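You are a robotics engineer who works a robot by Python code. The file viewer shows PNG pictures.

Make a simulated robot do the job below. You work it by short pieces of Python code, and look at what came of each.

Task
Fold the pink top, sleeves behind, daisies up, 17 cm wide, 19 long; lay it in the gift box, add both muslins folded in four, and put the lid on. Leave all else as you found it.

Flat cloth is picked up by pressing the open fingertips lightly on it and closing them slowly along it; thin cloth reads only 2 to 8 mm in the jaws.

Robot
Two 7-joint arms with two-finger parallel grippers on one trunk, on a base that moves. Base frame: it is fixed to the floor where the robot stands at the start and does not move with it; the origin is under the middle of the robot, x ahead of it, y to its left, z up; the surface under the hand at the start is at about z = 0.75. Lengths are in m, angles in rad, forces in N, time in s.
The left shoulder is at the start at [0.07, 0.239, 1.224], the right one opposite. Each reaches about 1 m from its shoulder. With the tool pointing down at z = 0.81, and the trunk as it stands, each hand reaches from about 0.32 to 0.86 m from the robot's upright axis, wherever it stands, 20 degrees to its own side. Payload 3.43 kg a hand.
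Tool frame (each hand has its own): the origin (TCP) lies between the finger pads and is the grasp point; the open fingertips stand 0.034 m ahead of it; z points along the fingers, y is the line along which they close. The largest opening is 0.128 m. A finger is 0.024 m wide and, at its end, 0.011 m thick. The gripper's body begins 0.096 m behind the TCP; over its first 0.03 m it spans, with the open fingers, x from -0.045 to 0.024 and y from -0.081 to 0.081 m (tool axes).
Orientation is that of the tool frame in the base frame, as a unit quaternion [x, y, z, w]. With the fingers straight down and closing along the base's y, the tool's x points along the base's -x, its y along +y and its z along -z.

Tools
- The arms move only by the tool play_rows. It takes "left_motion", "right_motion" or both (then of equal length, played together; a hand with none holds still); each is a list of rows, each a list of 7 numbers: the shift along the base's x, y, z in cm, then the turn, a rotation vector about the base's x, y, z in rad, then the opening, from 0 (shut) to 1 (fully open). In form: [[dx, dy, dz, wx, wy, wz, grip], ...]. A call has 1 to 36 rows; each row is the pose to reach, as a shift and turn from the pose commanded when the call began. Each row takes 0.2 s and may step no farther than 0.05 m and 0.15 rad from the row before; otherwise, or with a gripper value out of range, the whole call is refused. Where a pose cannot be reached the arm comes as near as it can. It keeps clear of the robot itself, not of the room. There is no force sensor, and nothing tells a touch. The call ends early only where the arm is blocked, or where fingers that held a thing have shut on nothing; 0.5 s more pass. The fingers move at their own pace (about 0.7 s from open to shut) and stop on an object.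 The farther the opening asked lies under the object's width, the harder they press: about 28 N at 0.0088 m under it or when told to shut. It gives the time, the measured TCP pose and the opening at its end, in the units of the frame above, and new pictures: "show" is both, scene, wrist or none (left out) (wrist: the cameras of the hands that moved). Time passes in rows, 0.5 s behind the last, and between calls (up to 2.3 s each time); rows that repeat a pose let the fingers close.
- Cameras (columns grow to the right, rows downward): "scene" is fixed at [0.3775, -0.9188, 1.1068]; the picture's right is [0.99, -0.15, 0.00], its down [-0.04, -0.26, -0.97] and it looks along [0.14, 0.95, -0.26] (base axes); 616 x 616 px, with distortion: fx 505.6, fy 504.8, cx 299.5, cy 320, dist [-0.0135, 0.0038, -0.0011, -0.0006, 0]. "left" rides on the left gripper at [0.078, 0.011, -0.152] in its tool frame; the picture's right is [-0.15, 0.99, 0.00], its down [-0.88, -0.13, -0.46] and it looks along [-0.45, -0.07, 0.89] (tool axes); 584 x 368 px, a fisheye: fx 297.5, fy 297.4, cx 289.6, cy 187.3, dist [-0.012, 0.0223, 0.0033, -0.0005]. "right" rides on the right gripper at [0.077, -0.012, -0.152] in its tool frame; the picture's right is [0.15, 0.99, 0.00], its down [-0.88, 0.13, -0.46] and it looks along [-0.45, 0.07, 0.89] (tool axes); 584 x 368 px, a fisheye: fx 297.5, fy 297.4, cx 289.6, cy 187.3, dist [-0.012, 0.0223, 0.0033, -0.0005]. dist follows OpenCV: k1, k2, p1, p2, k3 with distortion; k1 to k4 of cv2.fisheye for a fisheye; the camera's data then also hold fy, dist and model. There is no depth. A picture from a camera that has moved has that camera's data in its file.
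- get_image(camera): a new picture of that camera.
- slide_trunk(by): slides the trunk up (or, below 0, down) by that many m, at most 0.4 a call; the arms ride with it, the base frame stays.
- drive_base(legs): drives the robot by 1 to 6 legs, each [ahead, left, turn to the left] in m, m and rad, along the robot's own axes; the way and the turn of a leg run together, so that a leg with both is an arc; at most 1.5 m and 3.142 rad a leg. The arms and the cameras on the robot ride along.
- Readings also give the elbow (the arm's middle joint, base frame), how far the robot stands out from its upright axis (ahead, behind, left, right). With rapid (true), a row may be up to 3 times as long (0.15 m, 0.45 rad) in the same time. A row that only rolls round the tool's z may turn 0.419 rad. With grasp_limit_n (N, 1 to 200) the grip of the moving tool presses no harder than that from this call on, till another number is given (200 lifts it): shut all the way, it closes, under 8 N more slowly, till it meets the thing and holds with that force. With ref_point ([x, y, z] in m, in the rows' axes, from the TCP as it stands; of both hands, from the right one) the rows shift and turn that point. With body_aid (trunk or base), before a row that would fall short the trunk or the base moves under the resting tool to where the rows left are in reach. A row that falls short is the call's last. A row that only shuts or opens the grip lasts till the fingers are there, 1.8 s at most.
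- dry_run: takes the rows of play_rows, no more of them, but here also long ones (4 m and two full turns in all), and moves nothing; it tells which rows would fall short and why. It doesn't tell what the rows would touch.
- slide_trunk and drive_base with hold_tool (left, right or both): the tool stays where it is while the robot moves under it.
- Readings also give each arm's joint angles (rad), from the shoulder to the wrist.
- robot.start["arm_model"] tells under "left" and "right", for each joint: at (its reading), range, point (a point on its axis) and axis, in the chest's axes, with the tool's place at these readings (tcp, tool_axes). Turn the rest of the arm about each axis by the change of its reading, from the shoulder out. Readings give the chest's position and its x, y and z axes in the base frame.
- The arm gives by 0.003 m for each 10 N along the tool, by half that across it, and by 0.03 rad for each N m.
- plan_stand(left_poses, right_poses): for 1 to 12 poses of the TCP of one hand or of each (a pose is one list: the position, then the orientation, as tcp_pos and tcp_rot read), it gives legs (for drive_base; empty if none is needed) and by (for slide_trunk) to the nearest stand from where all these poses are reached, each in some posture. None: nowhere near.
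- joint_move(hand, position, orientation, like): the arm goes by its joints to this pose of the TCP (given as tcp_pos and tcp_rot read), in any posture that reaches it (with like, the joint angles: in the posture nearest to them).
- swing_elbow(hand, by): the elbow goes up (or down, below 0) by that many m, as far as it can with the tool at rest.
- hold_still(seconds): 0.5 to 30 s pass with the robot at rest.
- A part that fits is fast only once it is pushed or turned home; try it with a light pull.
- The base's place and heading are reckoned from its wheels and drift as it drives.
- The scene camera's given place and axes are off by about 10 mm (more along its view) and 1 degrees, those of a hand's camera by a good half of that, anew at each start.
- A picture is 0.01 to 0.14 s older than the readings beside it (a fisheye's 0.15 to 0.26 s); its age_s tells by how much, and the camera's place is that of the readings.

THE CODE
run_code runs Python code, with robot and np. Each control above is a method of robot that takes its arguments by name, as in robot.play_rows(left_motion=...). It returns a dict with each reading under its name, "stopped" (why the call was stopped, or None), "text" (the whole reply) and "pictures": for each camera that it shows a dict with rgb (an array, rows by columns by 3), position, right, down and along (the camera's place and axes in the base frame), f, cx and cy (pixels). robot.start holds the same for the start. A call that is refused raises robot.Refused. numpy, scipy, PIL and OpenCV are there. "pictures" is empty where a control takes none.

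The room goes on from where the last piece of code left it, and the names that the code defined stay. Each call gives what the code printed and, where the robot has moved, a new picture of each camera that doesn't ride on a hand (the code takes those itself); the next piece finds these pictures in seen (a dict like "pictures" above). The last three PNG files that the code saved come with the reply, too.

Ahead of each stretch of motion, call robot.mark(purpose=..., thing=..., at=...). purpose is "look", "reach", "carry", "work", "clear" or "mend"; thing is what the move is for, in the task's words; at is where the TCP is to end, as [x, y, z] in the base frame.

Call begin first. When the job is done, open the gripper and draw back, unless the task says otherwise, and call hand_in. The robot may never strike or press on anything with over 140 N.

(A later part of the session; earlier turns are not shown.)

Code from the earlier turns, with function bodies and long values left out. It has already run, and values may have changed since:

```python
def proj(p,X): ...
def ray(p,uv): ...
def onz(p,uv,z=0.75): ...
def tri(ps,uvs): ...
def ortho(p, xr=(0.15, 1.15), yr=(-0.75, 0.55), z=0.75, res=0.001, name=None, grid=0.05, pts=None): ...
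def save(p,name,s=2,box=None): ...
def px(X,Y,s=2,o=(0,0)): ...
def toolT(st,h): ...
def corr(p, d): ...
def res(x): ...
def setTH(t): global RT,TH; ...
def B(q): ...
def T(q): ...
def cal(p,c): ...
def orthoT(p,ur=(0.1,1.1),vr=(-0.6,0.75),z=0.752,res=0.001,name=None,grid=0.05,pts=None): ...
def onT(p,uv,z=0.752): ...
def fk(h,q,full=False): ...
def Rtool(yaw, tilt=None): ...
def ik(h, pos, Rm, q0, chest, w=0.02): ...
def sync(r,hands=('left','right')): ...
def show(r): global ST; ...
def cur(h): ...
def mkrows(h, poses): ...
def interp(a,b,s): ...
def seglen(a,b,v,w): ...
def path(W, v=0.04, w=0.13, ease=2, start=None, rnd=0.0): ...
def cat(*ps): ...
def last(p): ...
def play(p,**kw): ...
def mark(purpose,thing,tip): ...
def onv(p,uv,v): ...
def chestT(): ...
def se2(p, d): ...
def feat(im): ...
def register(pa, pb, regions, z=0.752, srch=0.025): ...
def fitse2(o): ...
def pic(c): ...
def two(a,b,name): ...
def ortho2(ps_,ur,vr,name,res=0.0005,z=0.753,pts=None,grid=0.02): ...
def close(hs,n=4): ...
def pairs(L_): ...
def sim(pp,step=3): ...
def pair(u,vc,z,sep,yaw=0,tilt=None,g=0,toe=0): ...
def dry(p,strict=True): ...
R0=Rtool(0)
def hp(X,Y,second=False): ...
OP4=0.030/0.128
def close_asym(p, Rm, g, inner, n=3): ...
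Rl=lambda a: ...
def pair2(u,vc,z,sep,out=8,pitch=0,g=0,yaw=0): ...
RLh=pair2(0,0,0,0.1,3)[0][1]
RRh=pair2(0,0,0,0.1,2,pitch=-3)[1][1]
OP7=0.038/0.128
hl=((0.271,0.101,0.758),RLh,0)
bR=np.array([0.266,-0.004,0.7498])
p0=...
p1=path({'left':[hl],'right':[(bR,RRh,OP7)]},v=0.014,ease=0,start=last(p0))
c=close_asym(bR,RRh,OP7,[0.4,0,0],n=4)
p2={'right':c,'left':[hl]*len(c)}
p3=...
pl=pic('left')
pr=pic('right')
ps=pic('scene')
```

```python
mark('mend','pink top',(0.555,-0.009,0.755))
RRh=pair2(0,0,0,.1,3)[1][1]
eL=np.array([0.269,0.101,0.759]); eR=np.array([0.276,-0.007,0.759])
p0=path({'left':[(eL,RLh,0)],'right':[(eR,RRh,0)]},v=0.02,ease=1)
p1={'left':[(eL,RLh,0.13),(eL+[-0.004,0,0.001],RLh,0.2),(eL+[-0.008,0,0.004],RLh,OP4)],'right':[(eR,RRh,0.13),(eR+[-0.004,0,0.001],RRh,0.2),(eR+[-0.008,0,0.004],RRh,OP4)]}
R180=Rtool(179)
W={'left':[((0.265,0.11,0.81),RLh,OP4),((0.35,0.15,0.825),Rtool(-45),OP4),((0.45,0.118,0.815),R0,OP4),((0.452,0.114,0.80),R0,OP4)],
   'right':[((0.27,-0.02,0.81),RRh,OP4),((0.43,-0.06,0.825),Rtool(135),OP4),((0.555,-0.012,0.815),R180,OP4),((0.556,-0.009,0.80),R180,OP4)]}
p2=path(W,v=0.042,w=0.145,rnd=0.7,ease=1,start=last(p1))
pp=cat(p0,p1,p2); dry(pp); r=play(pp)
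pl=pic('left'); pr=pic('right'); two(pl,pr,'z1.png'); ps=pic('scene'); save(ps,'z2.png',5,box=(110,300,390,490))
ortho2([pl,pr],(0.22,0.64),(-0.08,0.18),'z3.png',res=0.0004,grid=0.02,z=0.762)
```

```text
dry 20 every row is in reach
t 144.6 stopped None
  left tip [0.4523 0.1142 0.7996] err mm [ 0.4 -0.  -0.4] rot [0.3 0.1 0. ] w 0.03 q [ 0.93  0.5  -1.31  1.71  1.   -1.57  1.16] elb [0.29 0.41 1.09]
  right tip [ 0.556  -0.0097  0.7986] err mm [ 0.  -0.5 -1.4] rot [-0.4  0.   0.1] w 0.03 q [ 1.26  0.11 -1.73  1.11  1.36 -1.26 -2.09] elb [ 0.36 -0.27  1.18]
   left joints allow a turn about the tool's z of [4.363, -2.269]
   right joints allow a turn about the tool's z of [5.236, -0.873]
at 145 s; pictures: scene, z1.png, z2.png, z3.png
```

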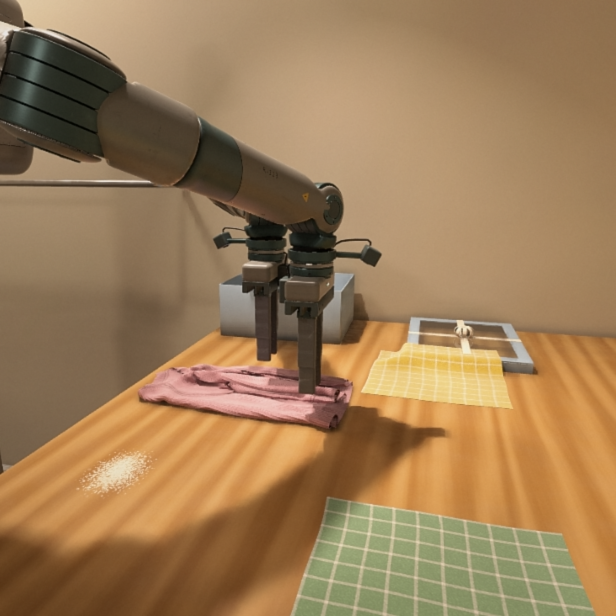

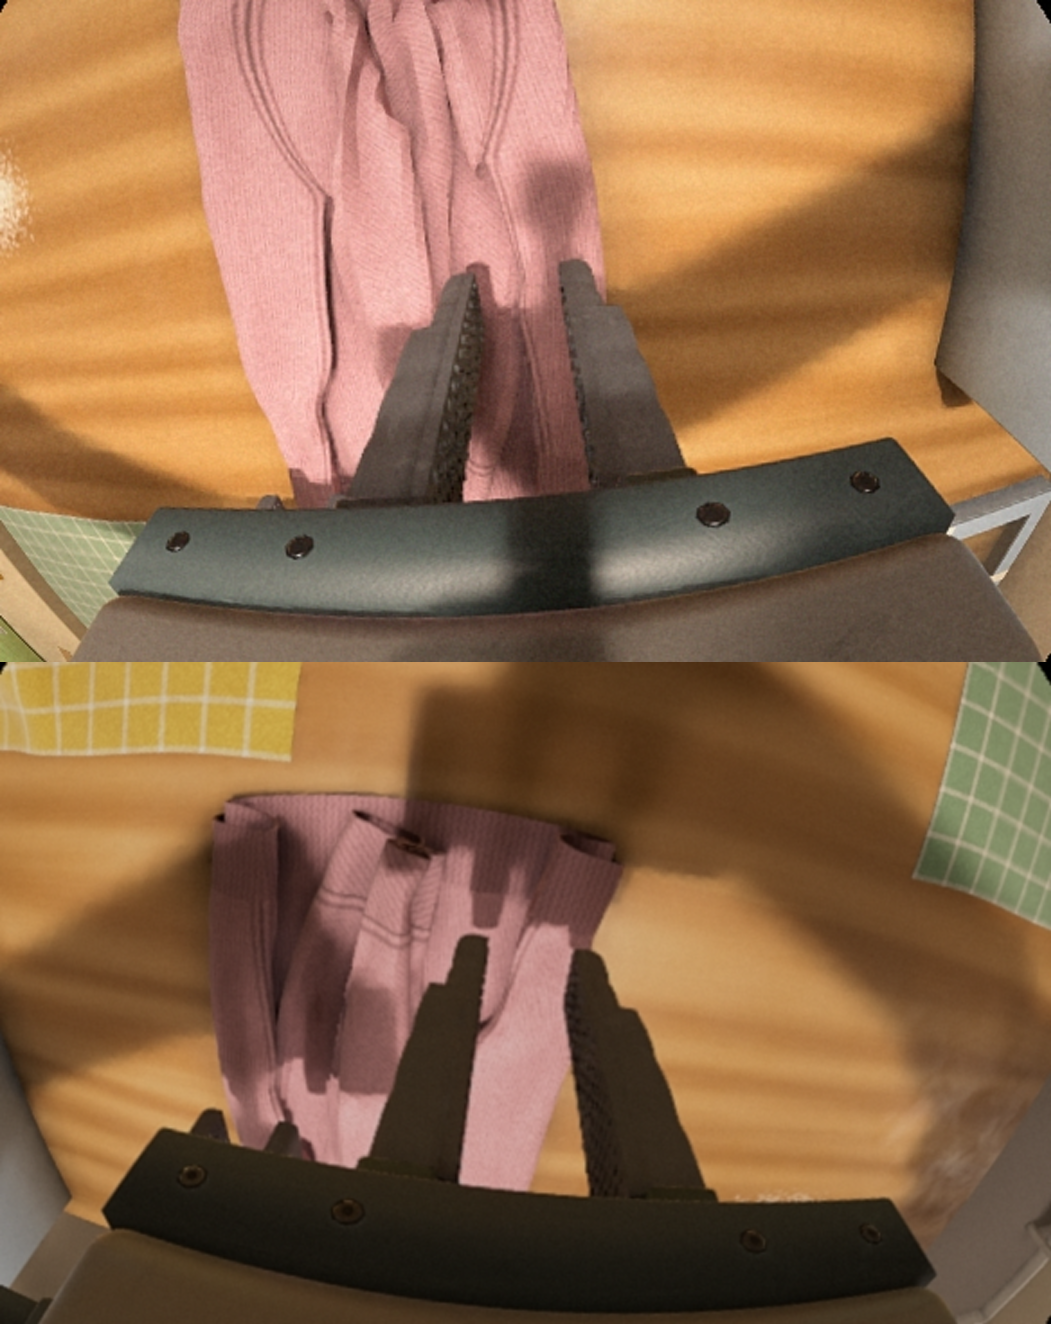

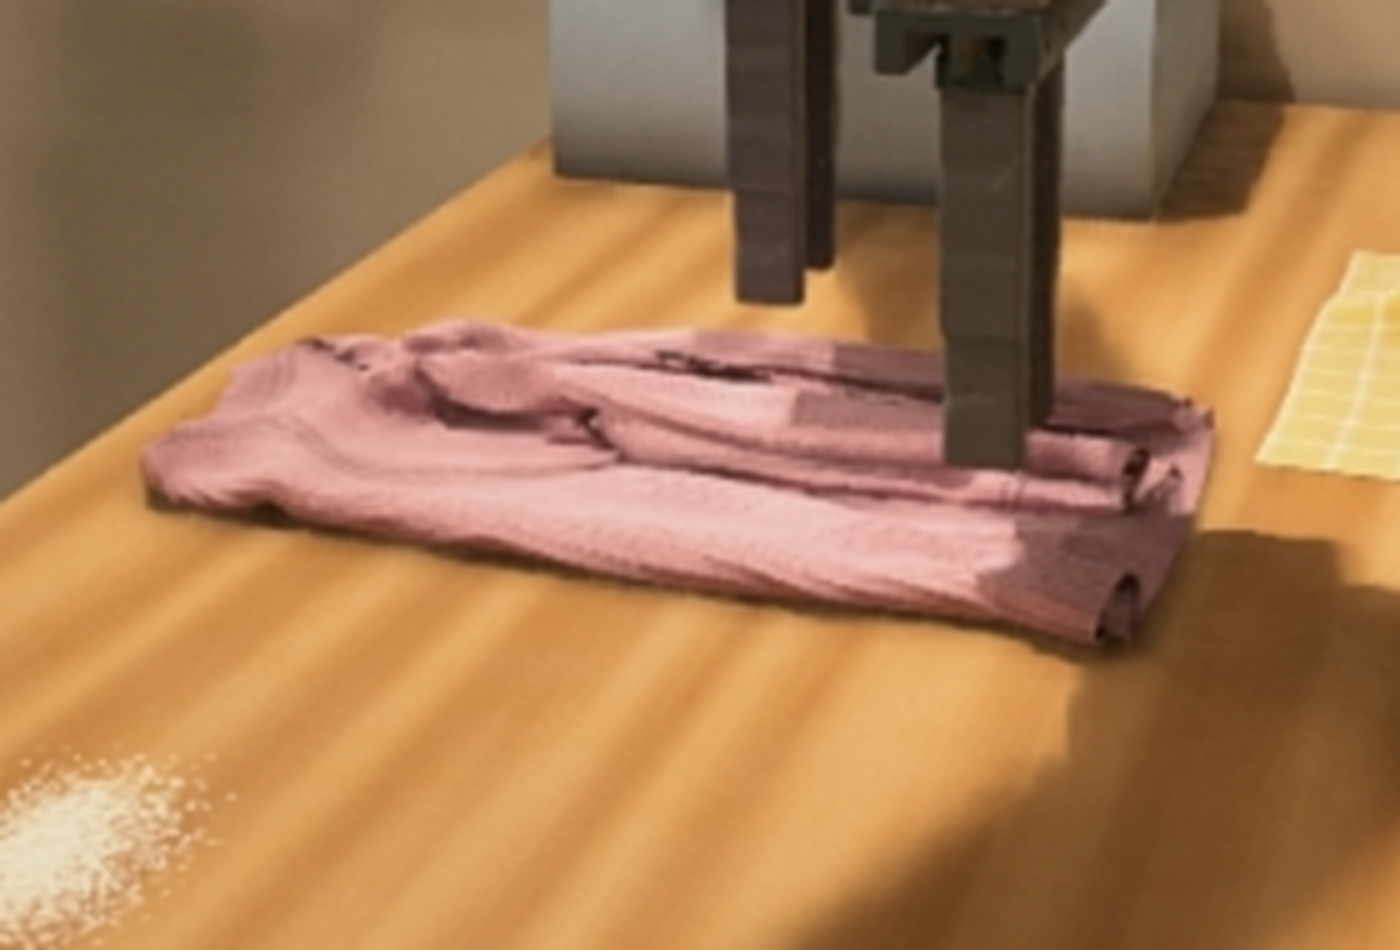

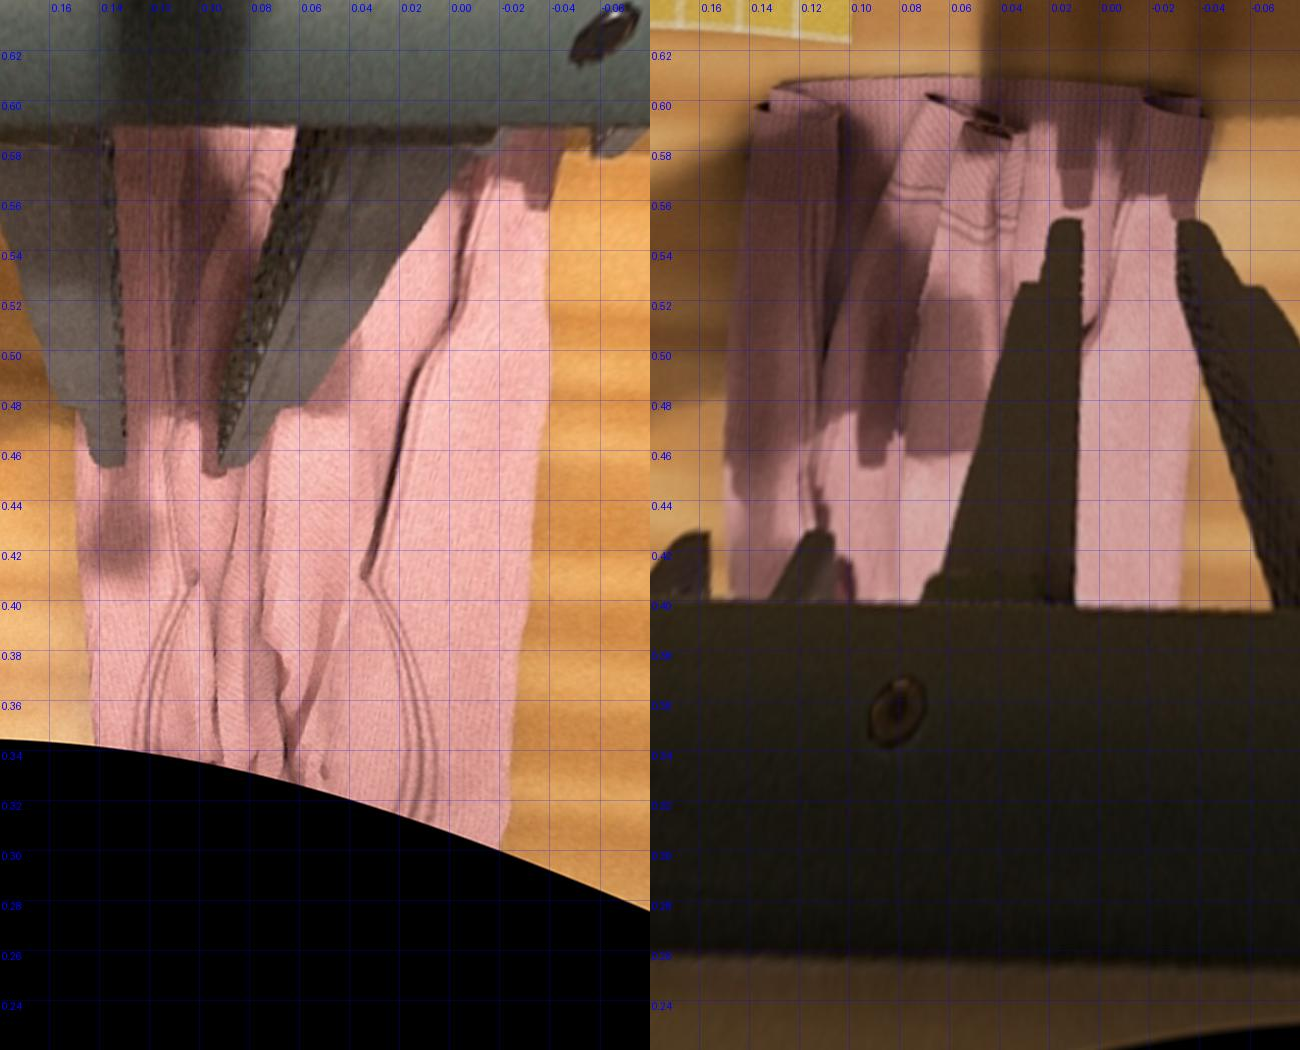

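```python
fL=np.array([0.455,0.1145,0.7552]); fR=np.array([0.552,-0.010,0.7540])
p1=path({'left':[(fL,R0,OP4)],'right':[(fR,R180,OP4)]},v=0.018,ease=1)
p2={'left':close_asym(fL,R0,OP4,[0,1,0]),'right':close_asym(fR,R180,OP4,[0,-1,0])}
r=play(cat(p1,p2))
pl=pic('left'); pr=pic('right'); two(pl,pr,'z1.png')
```

```text
t 152.1 stopped None
  left tip [0.4546 0.1274 0.7558] err mm [-0.4 -0.1  0.6] rot [-0.   0.1  0. ] w 0.004 q [ 0.87  0.51 -1.32  1.63  0.96 -1.49  1.1 ] elb [0.27 0.41 1.07]
  right tip [ 0.5528 -0.0232  0.754 ] err mm [0.8 0.1 0. ] rot [-0.4  0.2  0.2] w 0.0036 q [ 1.2   0.1  -1.76  1.04  1.34 -1.2  -2.14] elb [ 0.35 -0.26  1.16]
   left joints allow a turn about the tool's z of [4.363, -2.793]
   right joints allow a turn about the tool's z of [5.76, -0.873]
at 152 s; pictures: scene, z1.png
```

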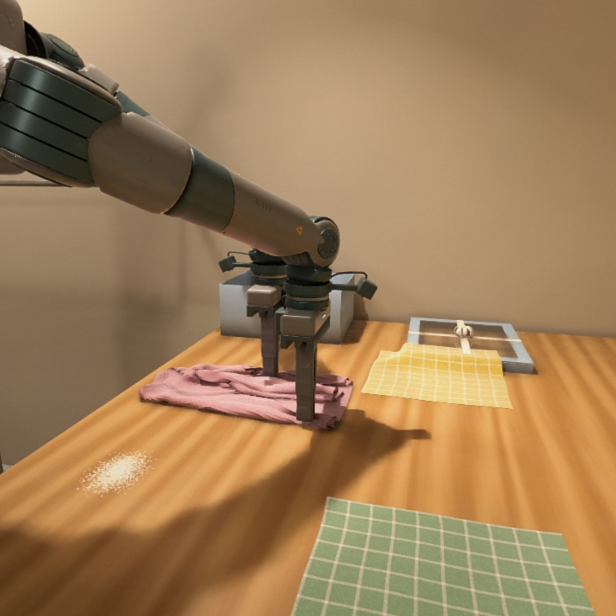

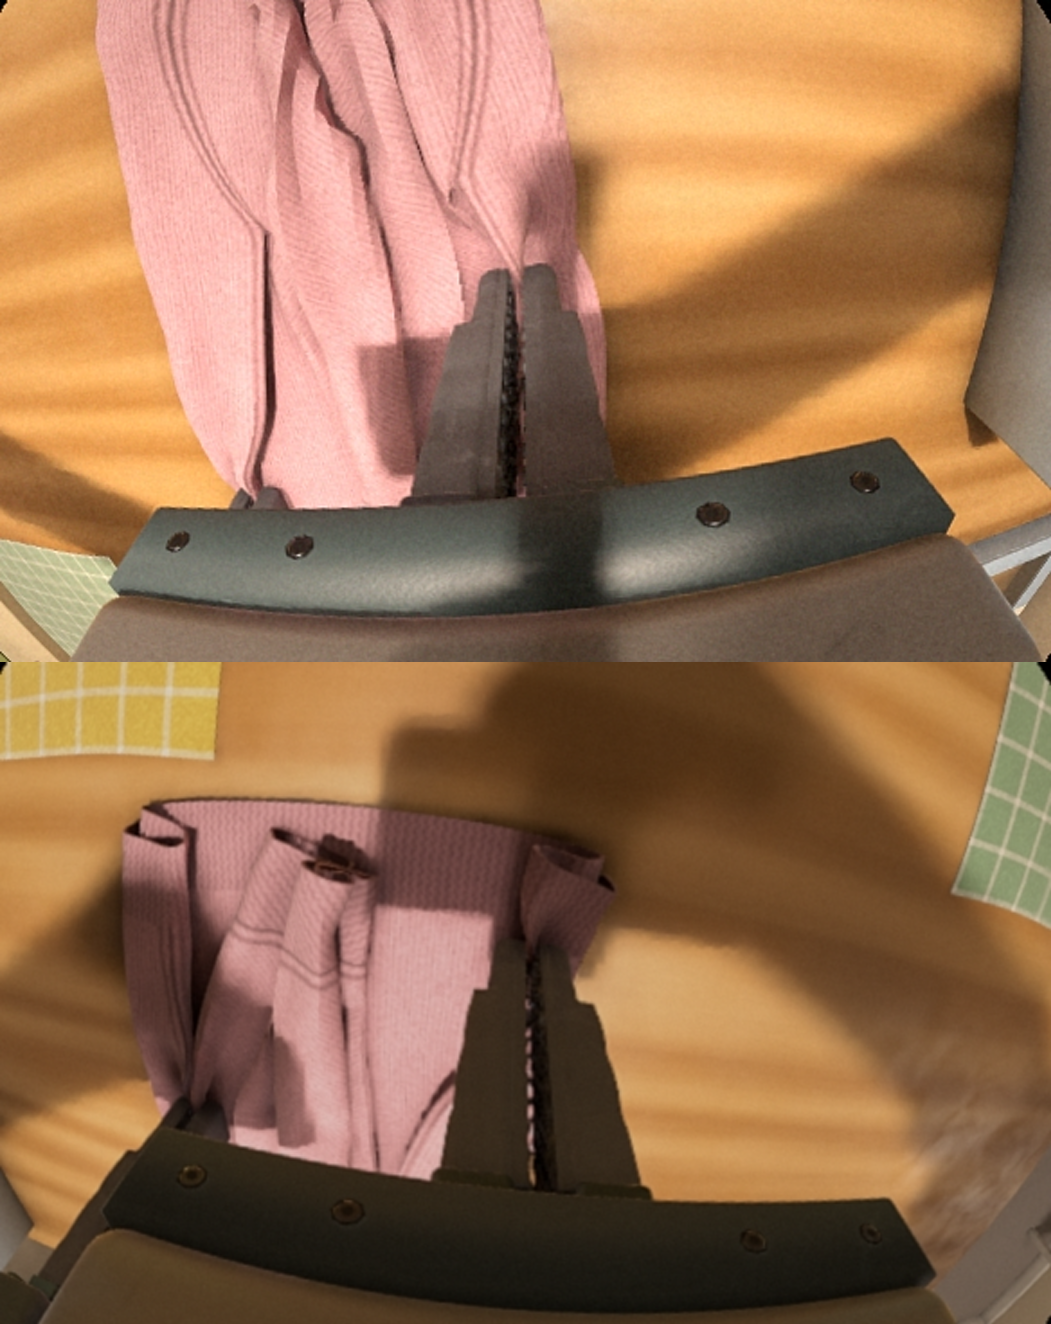

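```python
W={'left':[((0.455,0.133,0.772),R0,0),((0.455,0.131,0.791),R0,0),((0.455,0.116,0.788),R0,0),((0.455,0.101,0.773),R0,0)],
   'right':[((0.552,-0.026,0.769),R180,0),((0.552,-0.021,0.786),R180,0),((0.552,-0.005,0.782),R180,0),((0.552,0.008,0.768),R180,0)]}
pp=path(W,v=0.014,rnd=0.5,ease=1); dry(pp); r=play(pp)
pl=pic('left'); pr=pic('right'); two(pl,pr,'z1.png'); ps=pic('scene'); save(ps,'z2.png',5,box=(110,300,390,490))
ortho2([pl,pr],(0.30,0.64),(-0.08,0.18),'z3.png',res=0.0004,grid=0.02,z=0.759)
```

```text
dry 7 every row is in reach
t 154.4 stopped None
  left tip [0.4546 0.101  0.7723] err mm [-0.4 -0.1 -0.7] rot [ 0.1 -0.1  0. ] w 0.004 q [ 0.9   0.46 -1.33  1.64  0.97 -1.53  1.14] elb [0.29 0.39 1.08]
  right tip [0.5522 0.0076 0.7666] err mm [ 0.3 -0.1 -1.4] rot [-0.4  0.2  0.2] w 0.0036 q [ 1.21  0.05 -1.74  1.01  1.34 -1.23 -2.12] elb [ 0.35 -0.24  1.16]
   left joints allow a turn about the tool's z of [4.363, -2.269]
   right joints allow a turn about the tool's z of [5.585, -0.873]
at 154 s; pictures: scene, z1.png, z2.png, z3.png
```

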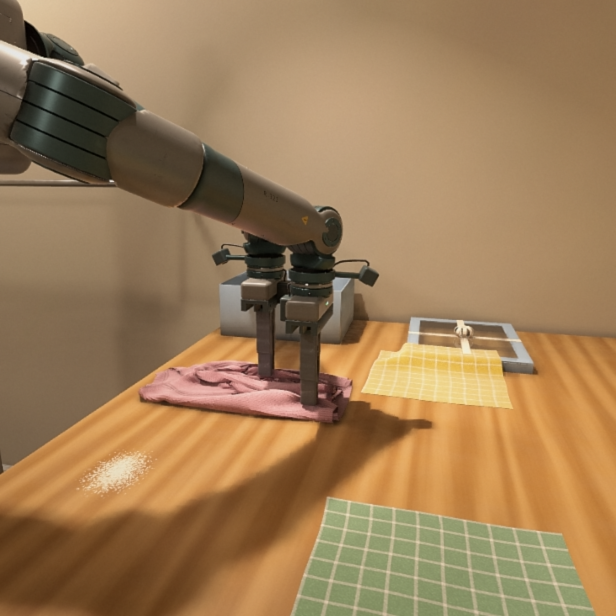

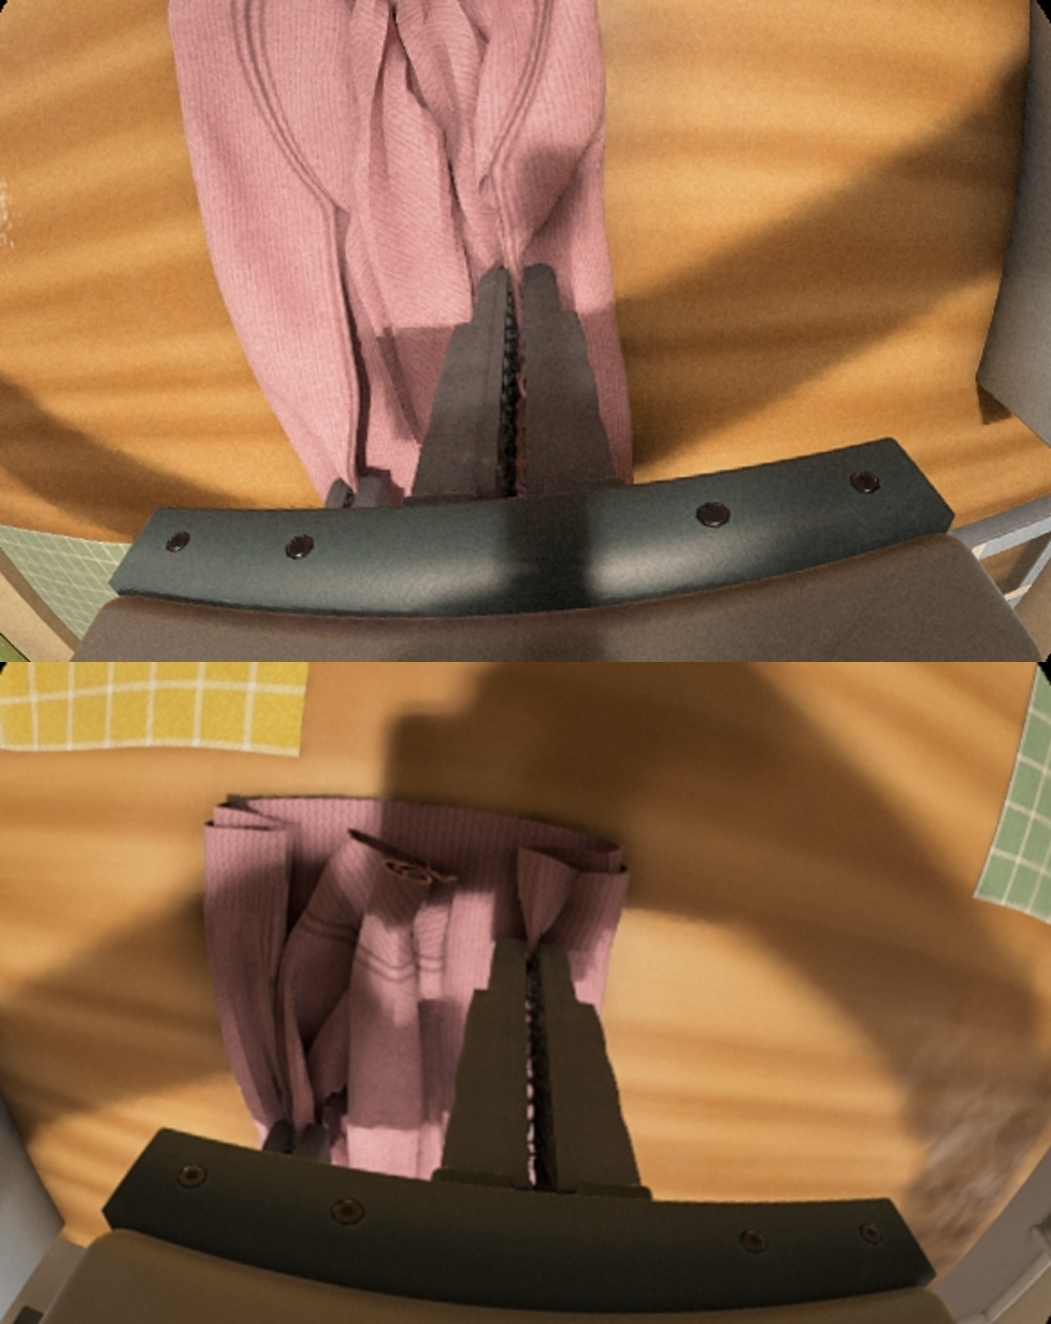

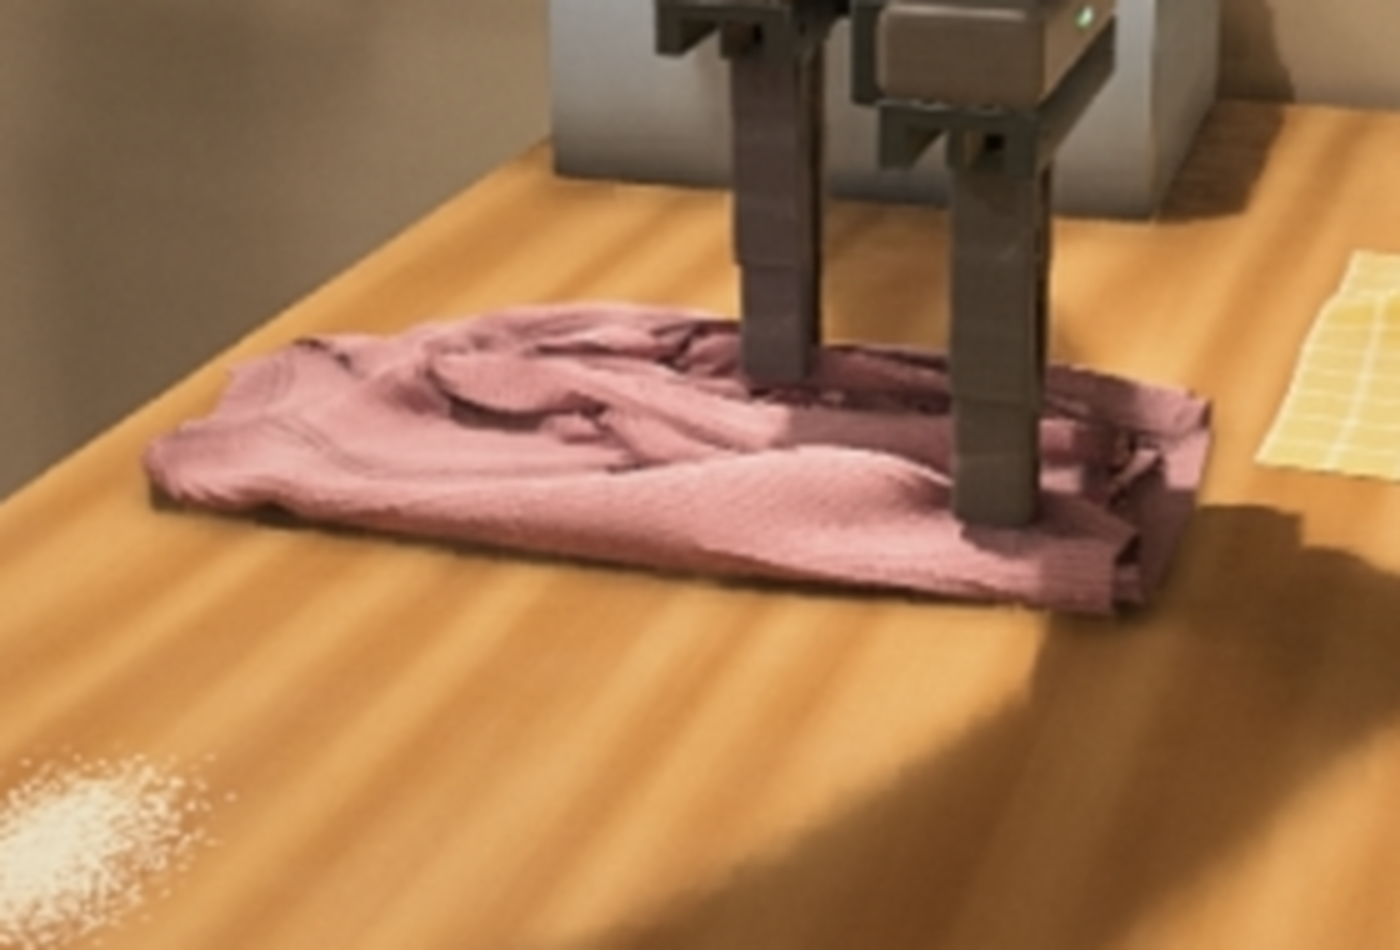

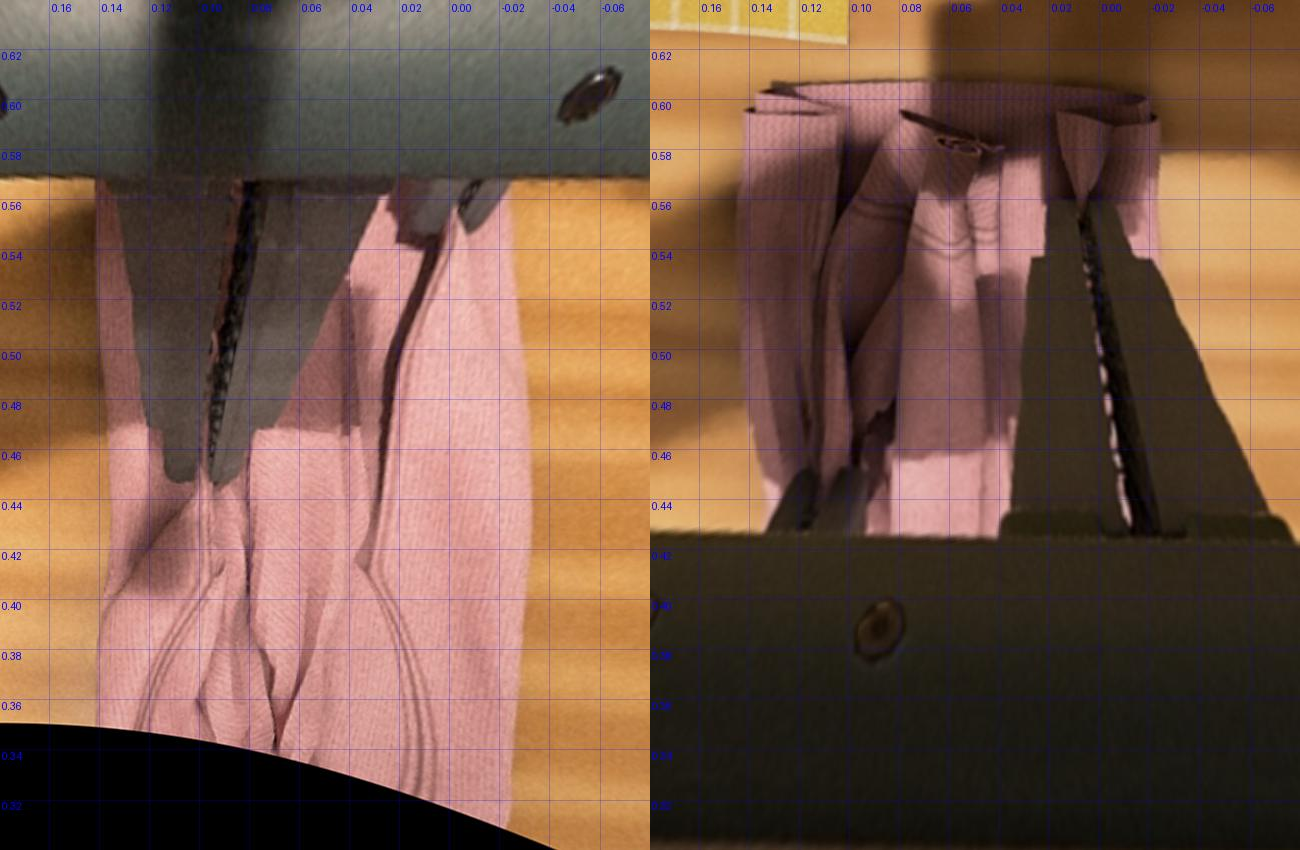

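```python
mark('reach','pink top',(0.265,0.10,0.75))
pL=np.array([0.455,0.101,0.770]); pR=np.array([0.552,0.008,0.766])
p0={'left':[(pL+[0,-0.003,0],R0,0),(pL+[0,-0.007,0],R0,0.12),(pL+[0,-0.010,0.002],R0,0.18),(pL+[0,-0.011,0.008],R0,0.19)],
    'right':[(pR+[0,0.003,0],R180,0),(pR+[0,0.007,0],R180,0.12),(pR+[0,0.010,0.002],R180,0.18),(pR+[0,0.011,0.008],R180,0.19)]}
a,b=pair2(0.30,0.047,0.835,0.17,2,g=OP7); a2,b2=pair2(0.272,0.047,0.805,0.112,2,g=OP7)
W={'left':[((0.453,0.095,0.82),R0,0.2),((0.36,0.15,0.835),Rtool(-45),OP7),a,a2],'right':[((0.553,0.01,0.82),R180,0.2),((0.44,-0.06,0.835),Rtool(135),OP7),b,b2]}
p1=path(W,v=0.042,w=0.145,rnd=0.7,ease=1,start=last(p0))
pp=cat(p0,p1); dry(pp); r=play(pp)
pl=pic('left'); pr=pic('right'); two(pl,pr,'z1.png'); ps=pic('scene'); save(ps,'z2.png',5,box=(110,300,390,490))
ortho2([pl,pr,ps],(0.22,0.64),(-0.07,0.17),'z3.png',res=0.00045,grid=0.02,z=0.757)
```

```text
dry 19 every row is in reach
t 159.0 stopped None
  left tip [0.2719 0.1026 0.805 ] err mm [-0.3 -0.4  0. ] rot [ 0.1 -0.2  0.3] w 0.0382 q [ 0.96  0.61 -1.65  2.22  0.91 -1.51  0.1 ] elb [0.27 0.45 1.1 ]
  right tip [ 0.2713 -0.0098  0.8045] err mm [-0.6 -0.9 -0.5] rot [0.1 0.1 0.1] w 0.0378 q [ 1.02  0.33 -1.71  2.07  0.96 -1.52  0.18] elb [ 0.3  -0.36  1.1 ]
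   left joints allow a turn about the tool's z of [2.618, -2.967]
   right joints allow a turn about the tool's z of [2.967, -2.618]
at 159 s; pictures: scene, z1.png, z2.png, z3.png
```

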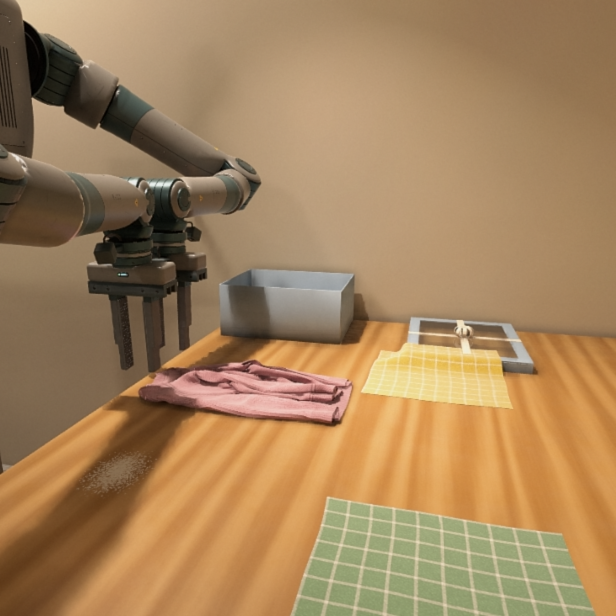

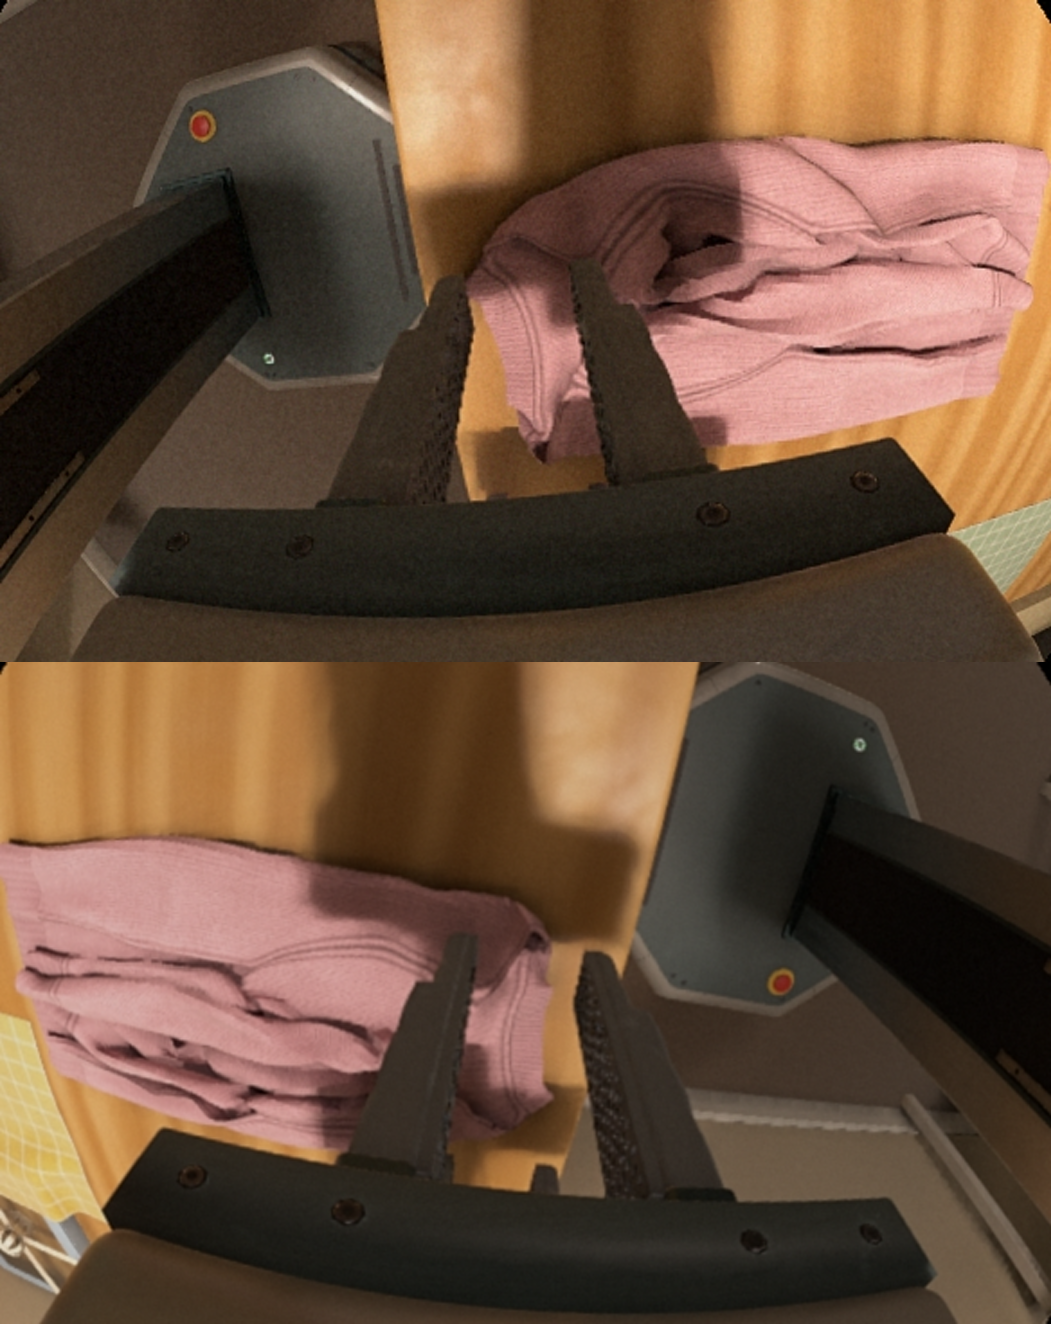

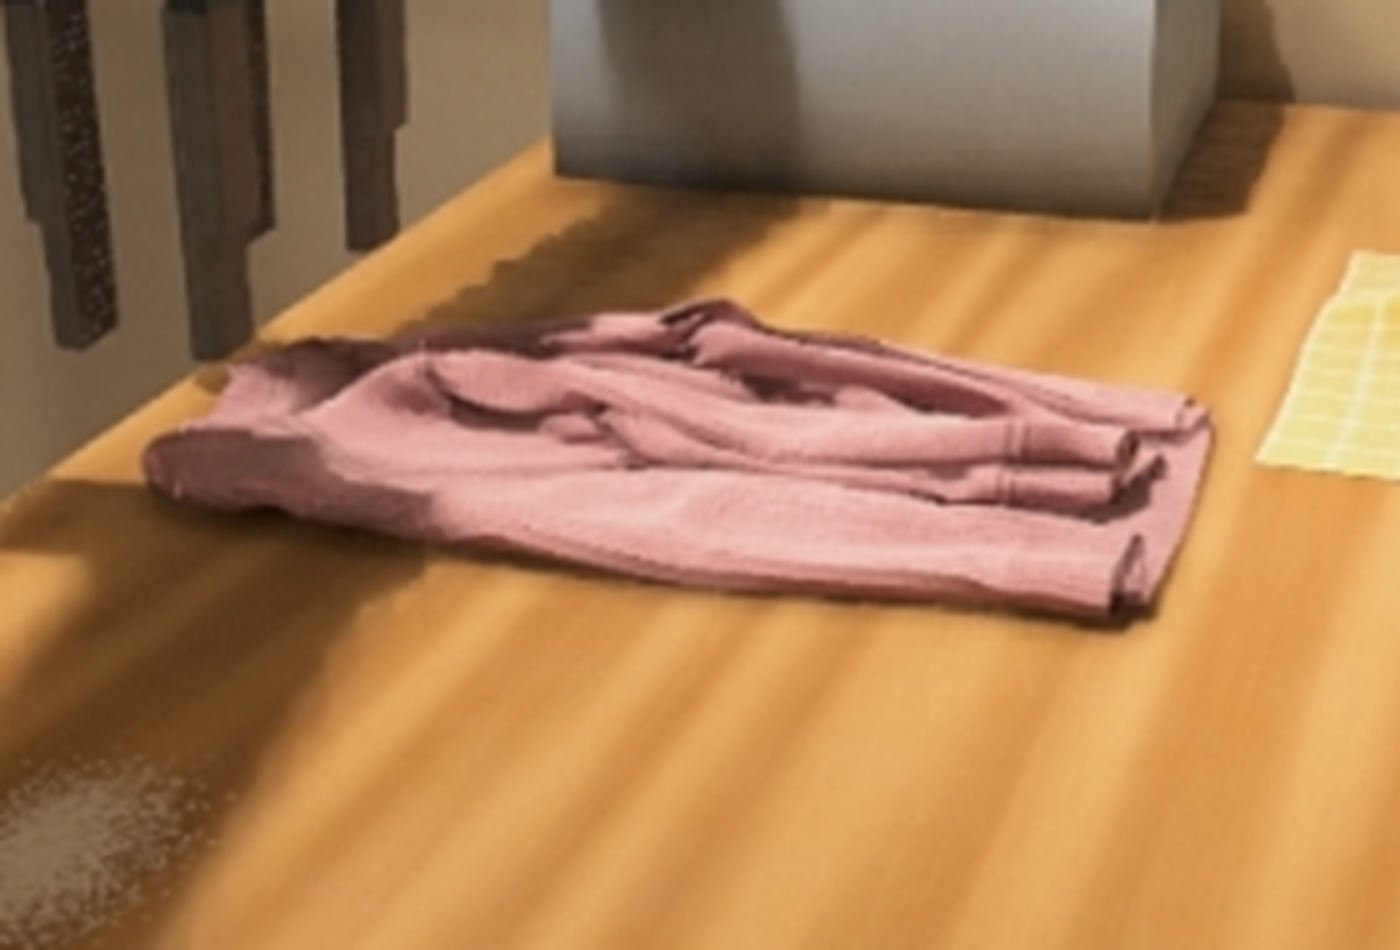

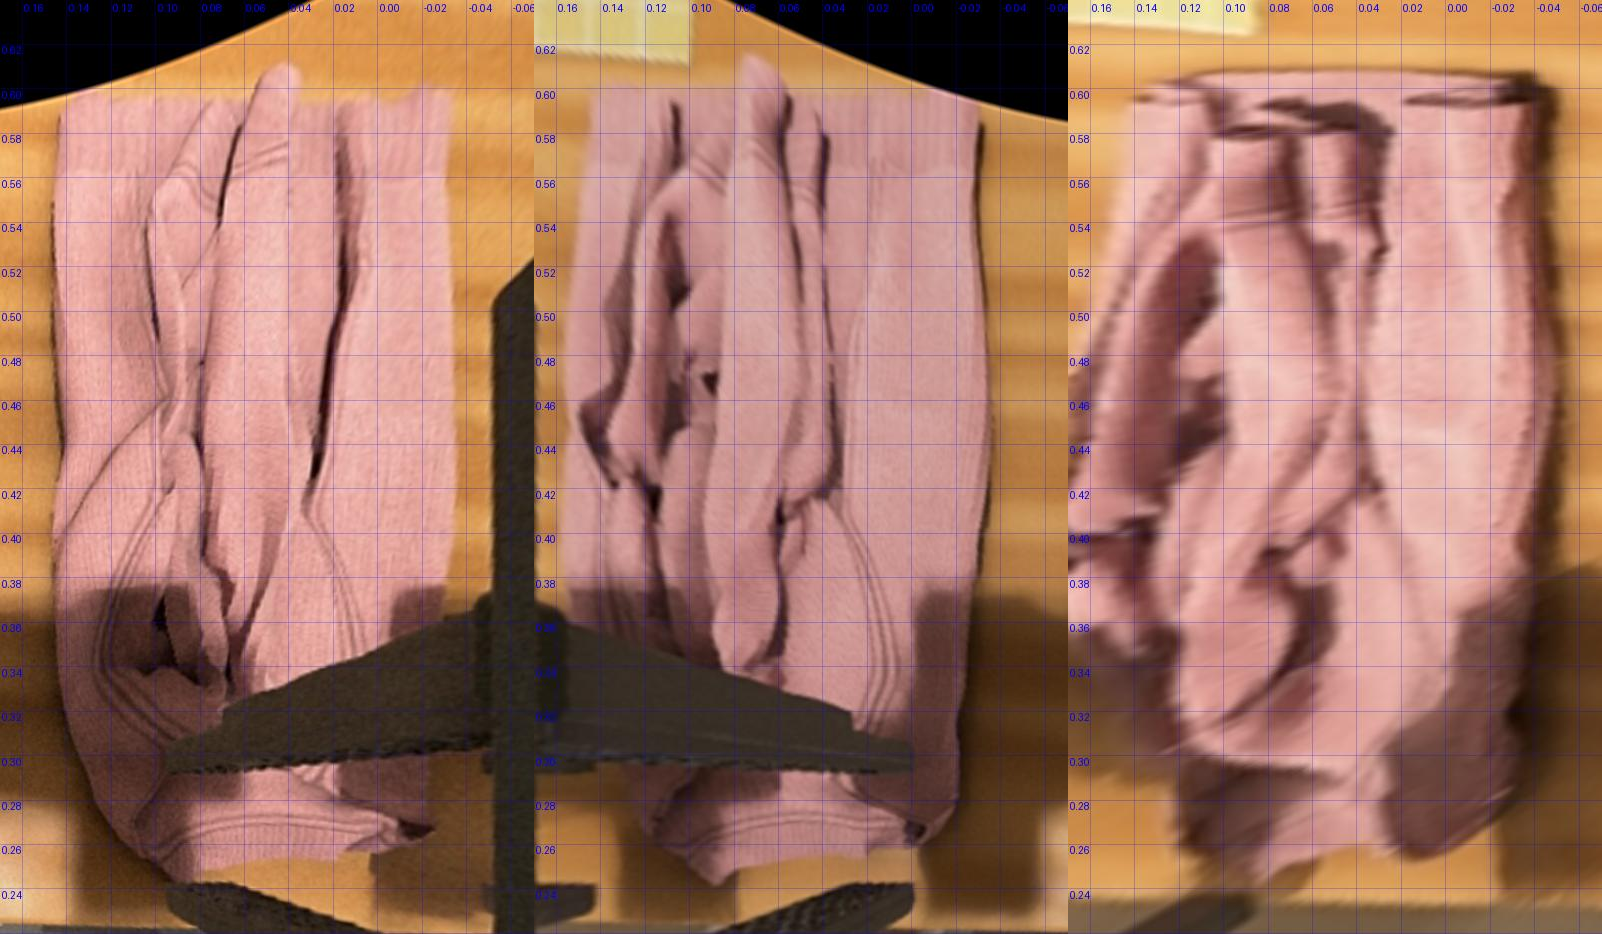

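```python
RLp=pair2(0,0,0,0.1,2.5,pitch=-3)[0][1]; RRp=pair2(0,0,0,0.1,2.5,pitch=-3)[1][1]
bL=np.array([0.265,0.105,0.7498]); bR=np.array([0.272,0.0,0.7498])
p1=path({'left':[(bL+[0,0,0.028],RLp,OP7),(bL,RLp,OP7)],'right':[(bR+[0,0,0.028],RRp,OP7),(bR,RRp,OP7)]},v=0.02,rnd=0.4,ease=1)
mark('work','pink top',(0.61,0.11,0.775))
p2={'left':close_asym(bL,RLp,OP7,[0.4,0,0],n=4),'right':close_asym(bR,RRp,OP7,[0.4,0,0],n=4)}
RLh,RRh=[x[1] for x in pair2(0,0,0,.1,3)]
p3=path({'left':[((0.285,0.106,0.797),RLh,0)],'right':[((0.291,-0.001,0.797),RRh,0)]},v=0.022,ease=1,start=last(p2))
pp=cat(p1,p2,p3); dry(pp); r=play(pp)
pl=pic('left'); pr=pic('right'); two(pl,pr,'z1.png'); ps=pic('scene'); save(ps,'z2.png',5,box=(100,300,380,490))
```

```text
dry 16 every row is in reach
t 168.1 stopped None
  left tip [0.2847 0.1053 0.7973] err mm [-0.5 -0.5  0.2] rot [-0.2 -0.3  0.1] w 0.0032 q [ 0.96  0.63 -1.63  2.18  0.91 -1.47  0.05] elb [0.27 0.46 1.1 ]
  right tip [ 0.291  -0.0021  0.7966] err mm [-0.1 -1.1 -0.4] rot [-0.  -0.1  0. ] w 0.0063 q [ 1.02  0.32 -1.69  2.    0.96 -1.49  0.13] elb [ 0.3  -0.35  1.1 ]
   left joints allow a turn about the tool's z of [2.618, -2.967]
   right joints allow a turn about the tool's z of [2.967, -2.793]
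at 168 s; pictures: scene, z1.png, z2.png
```

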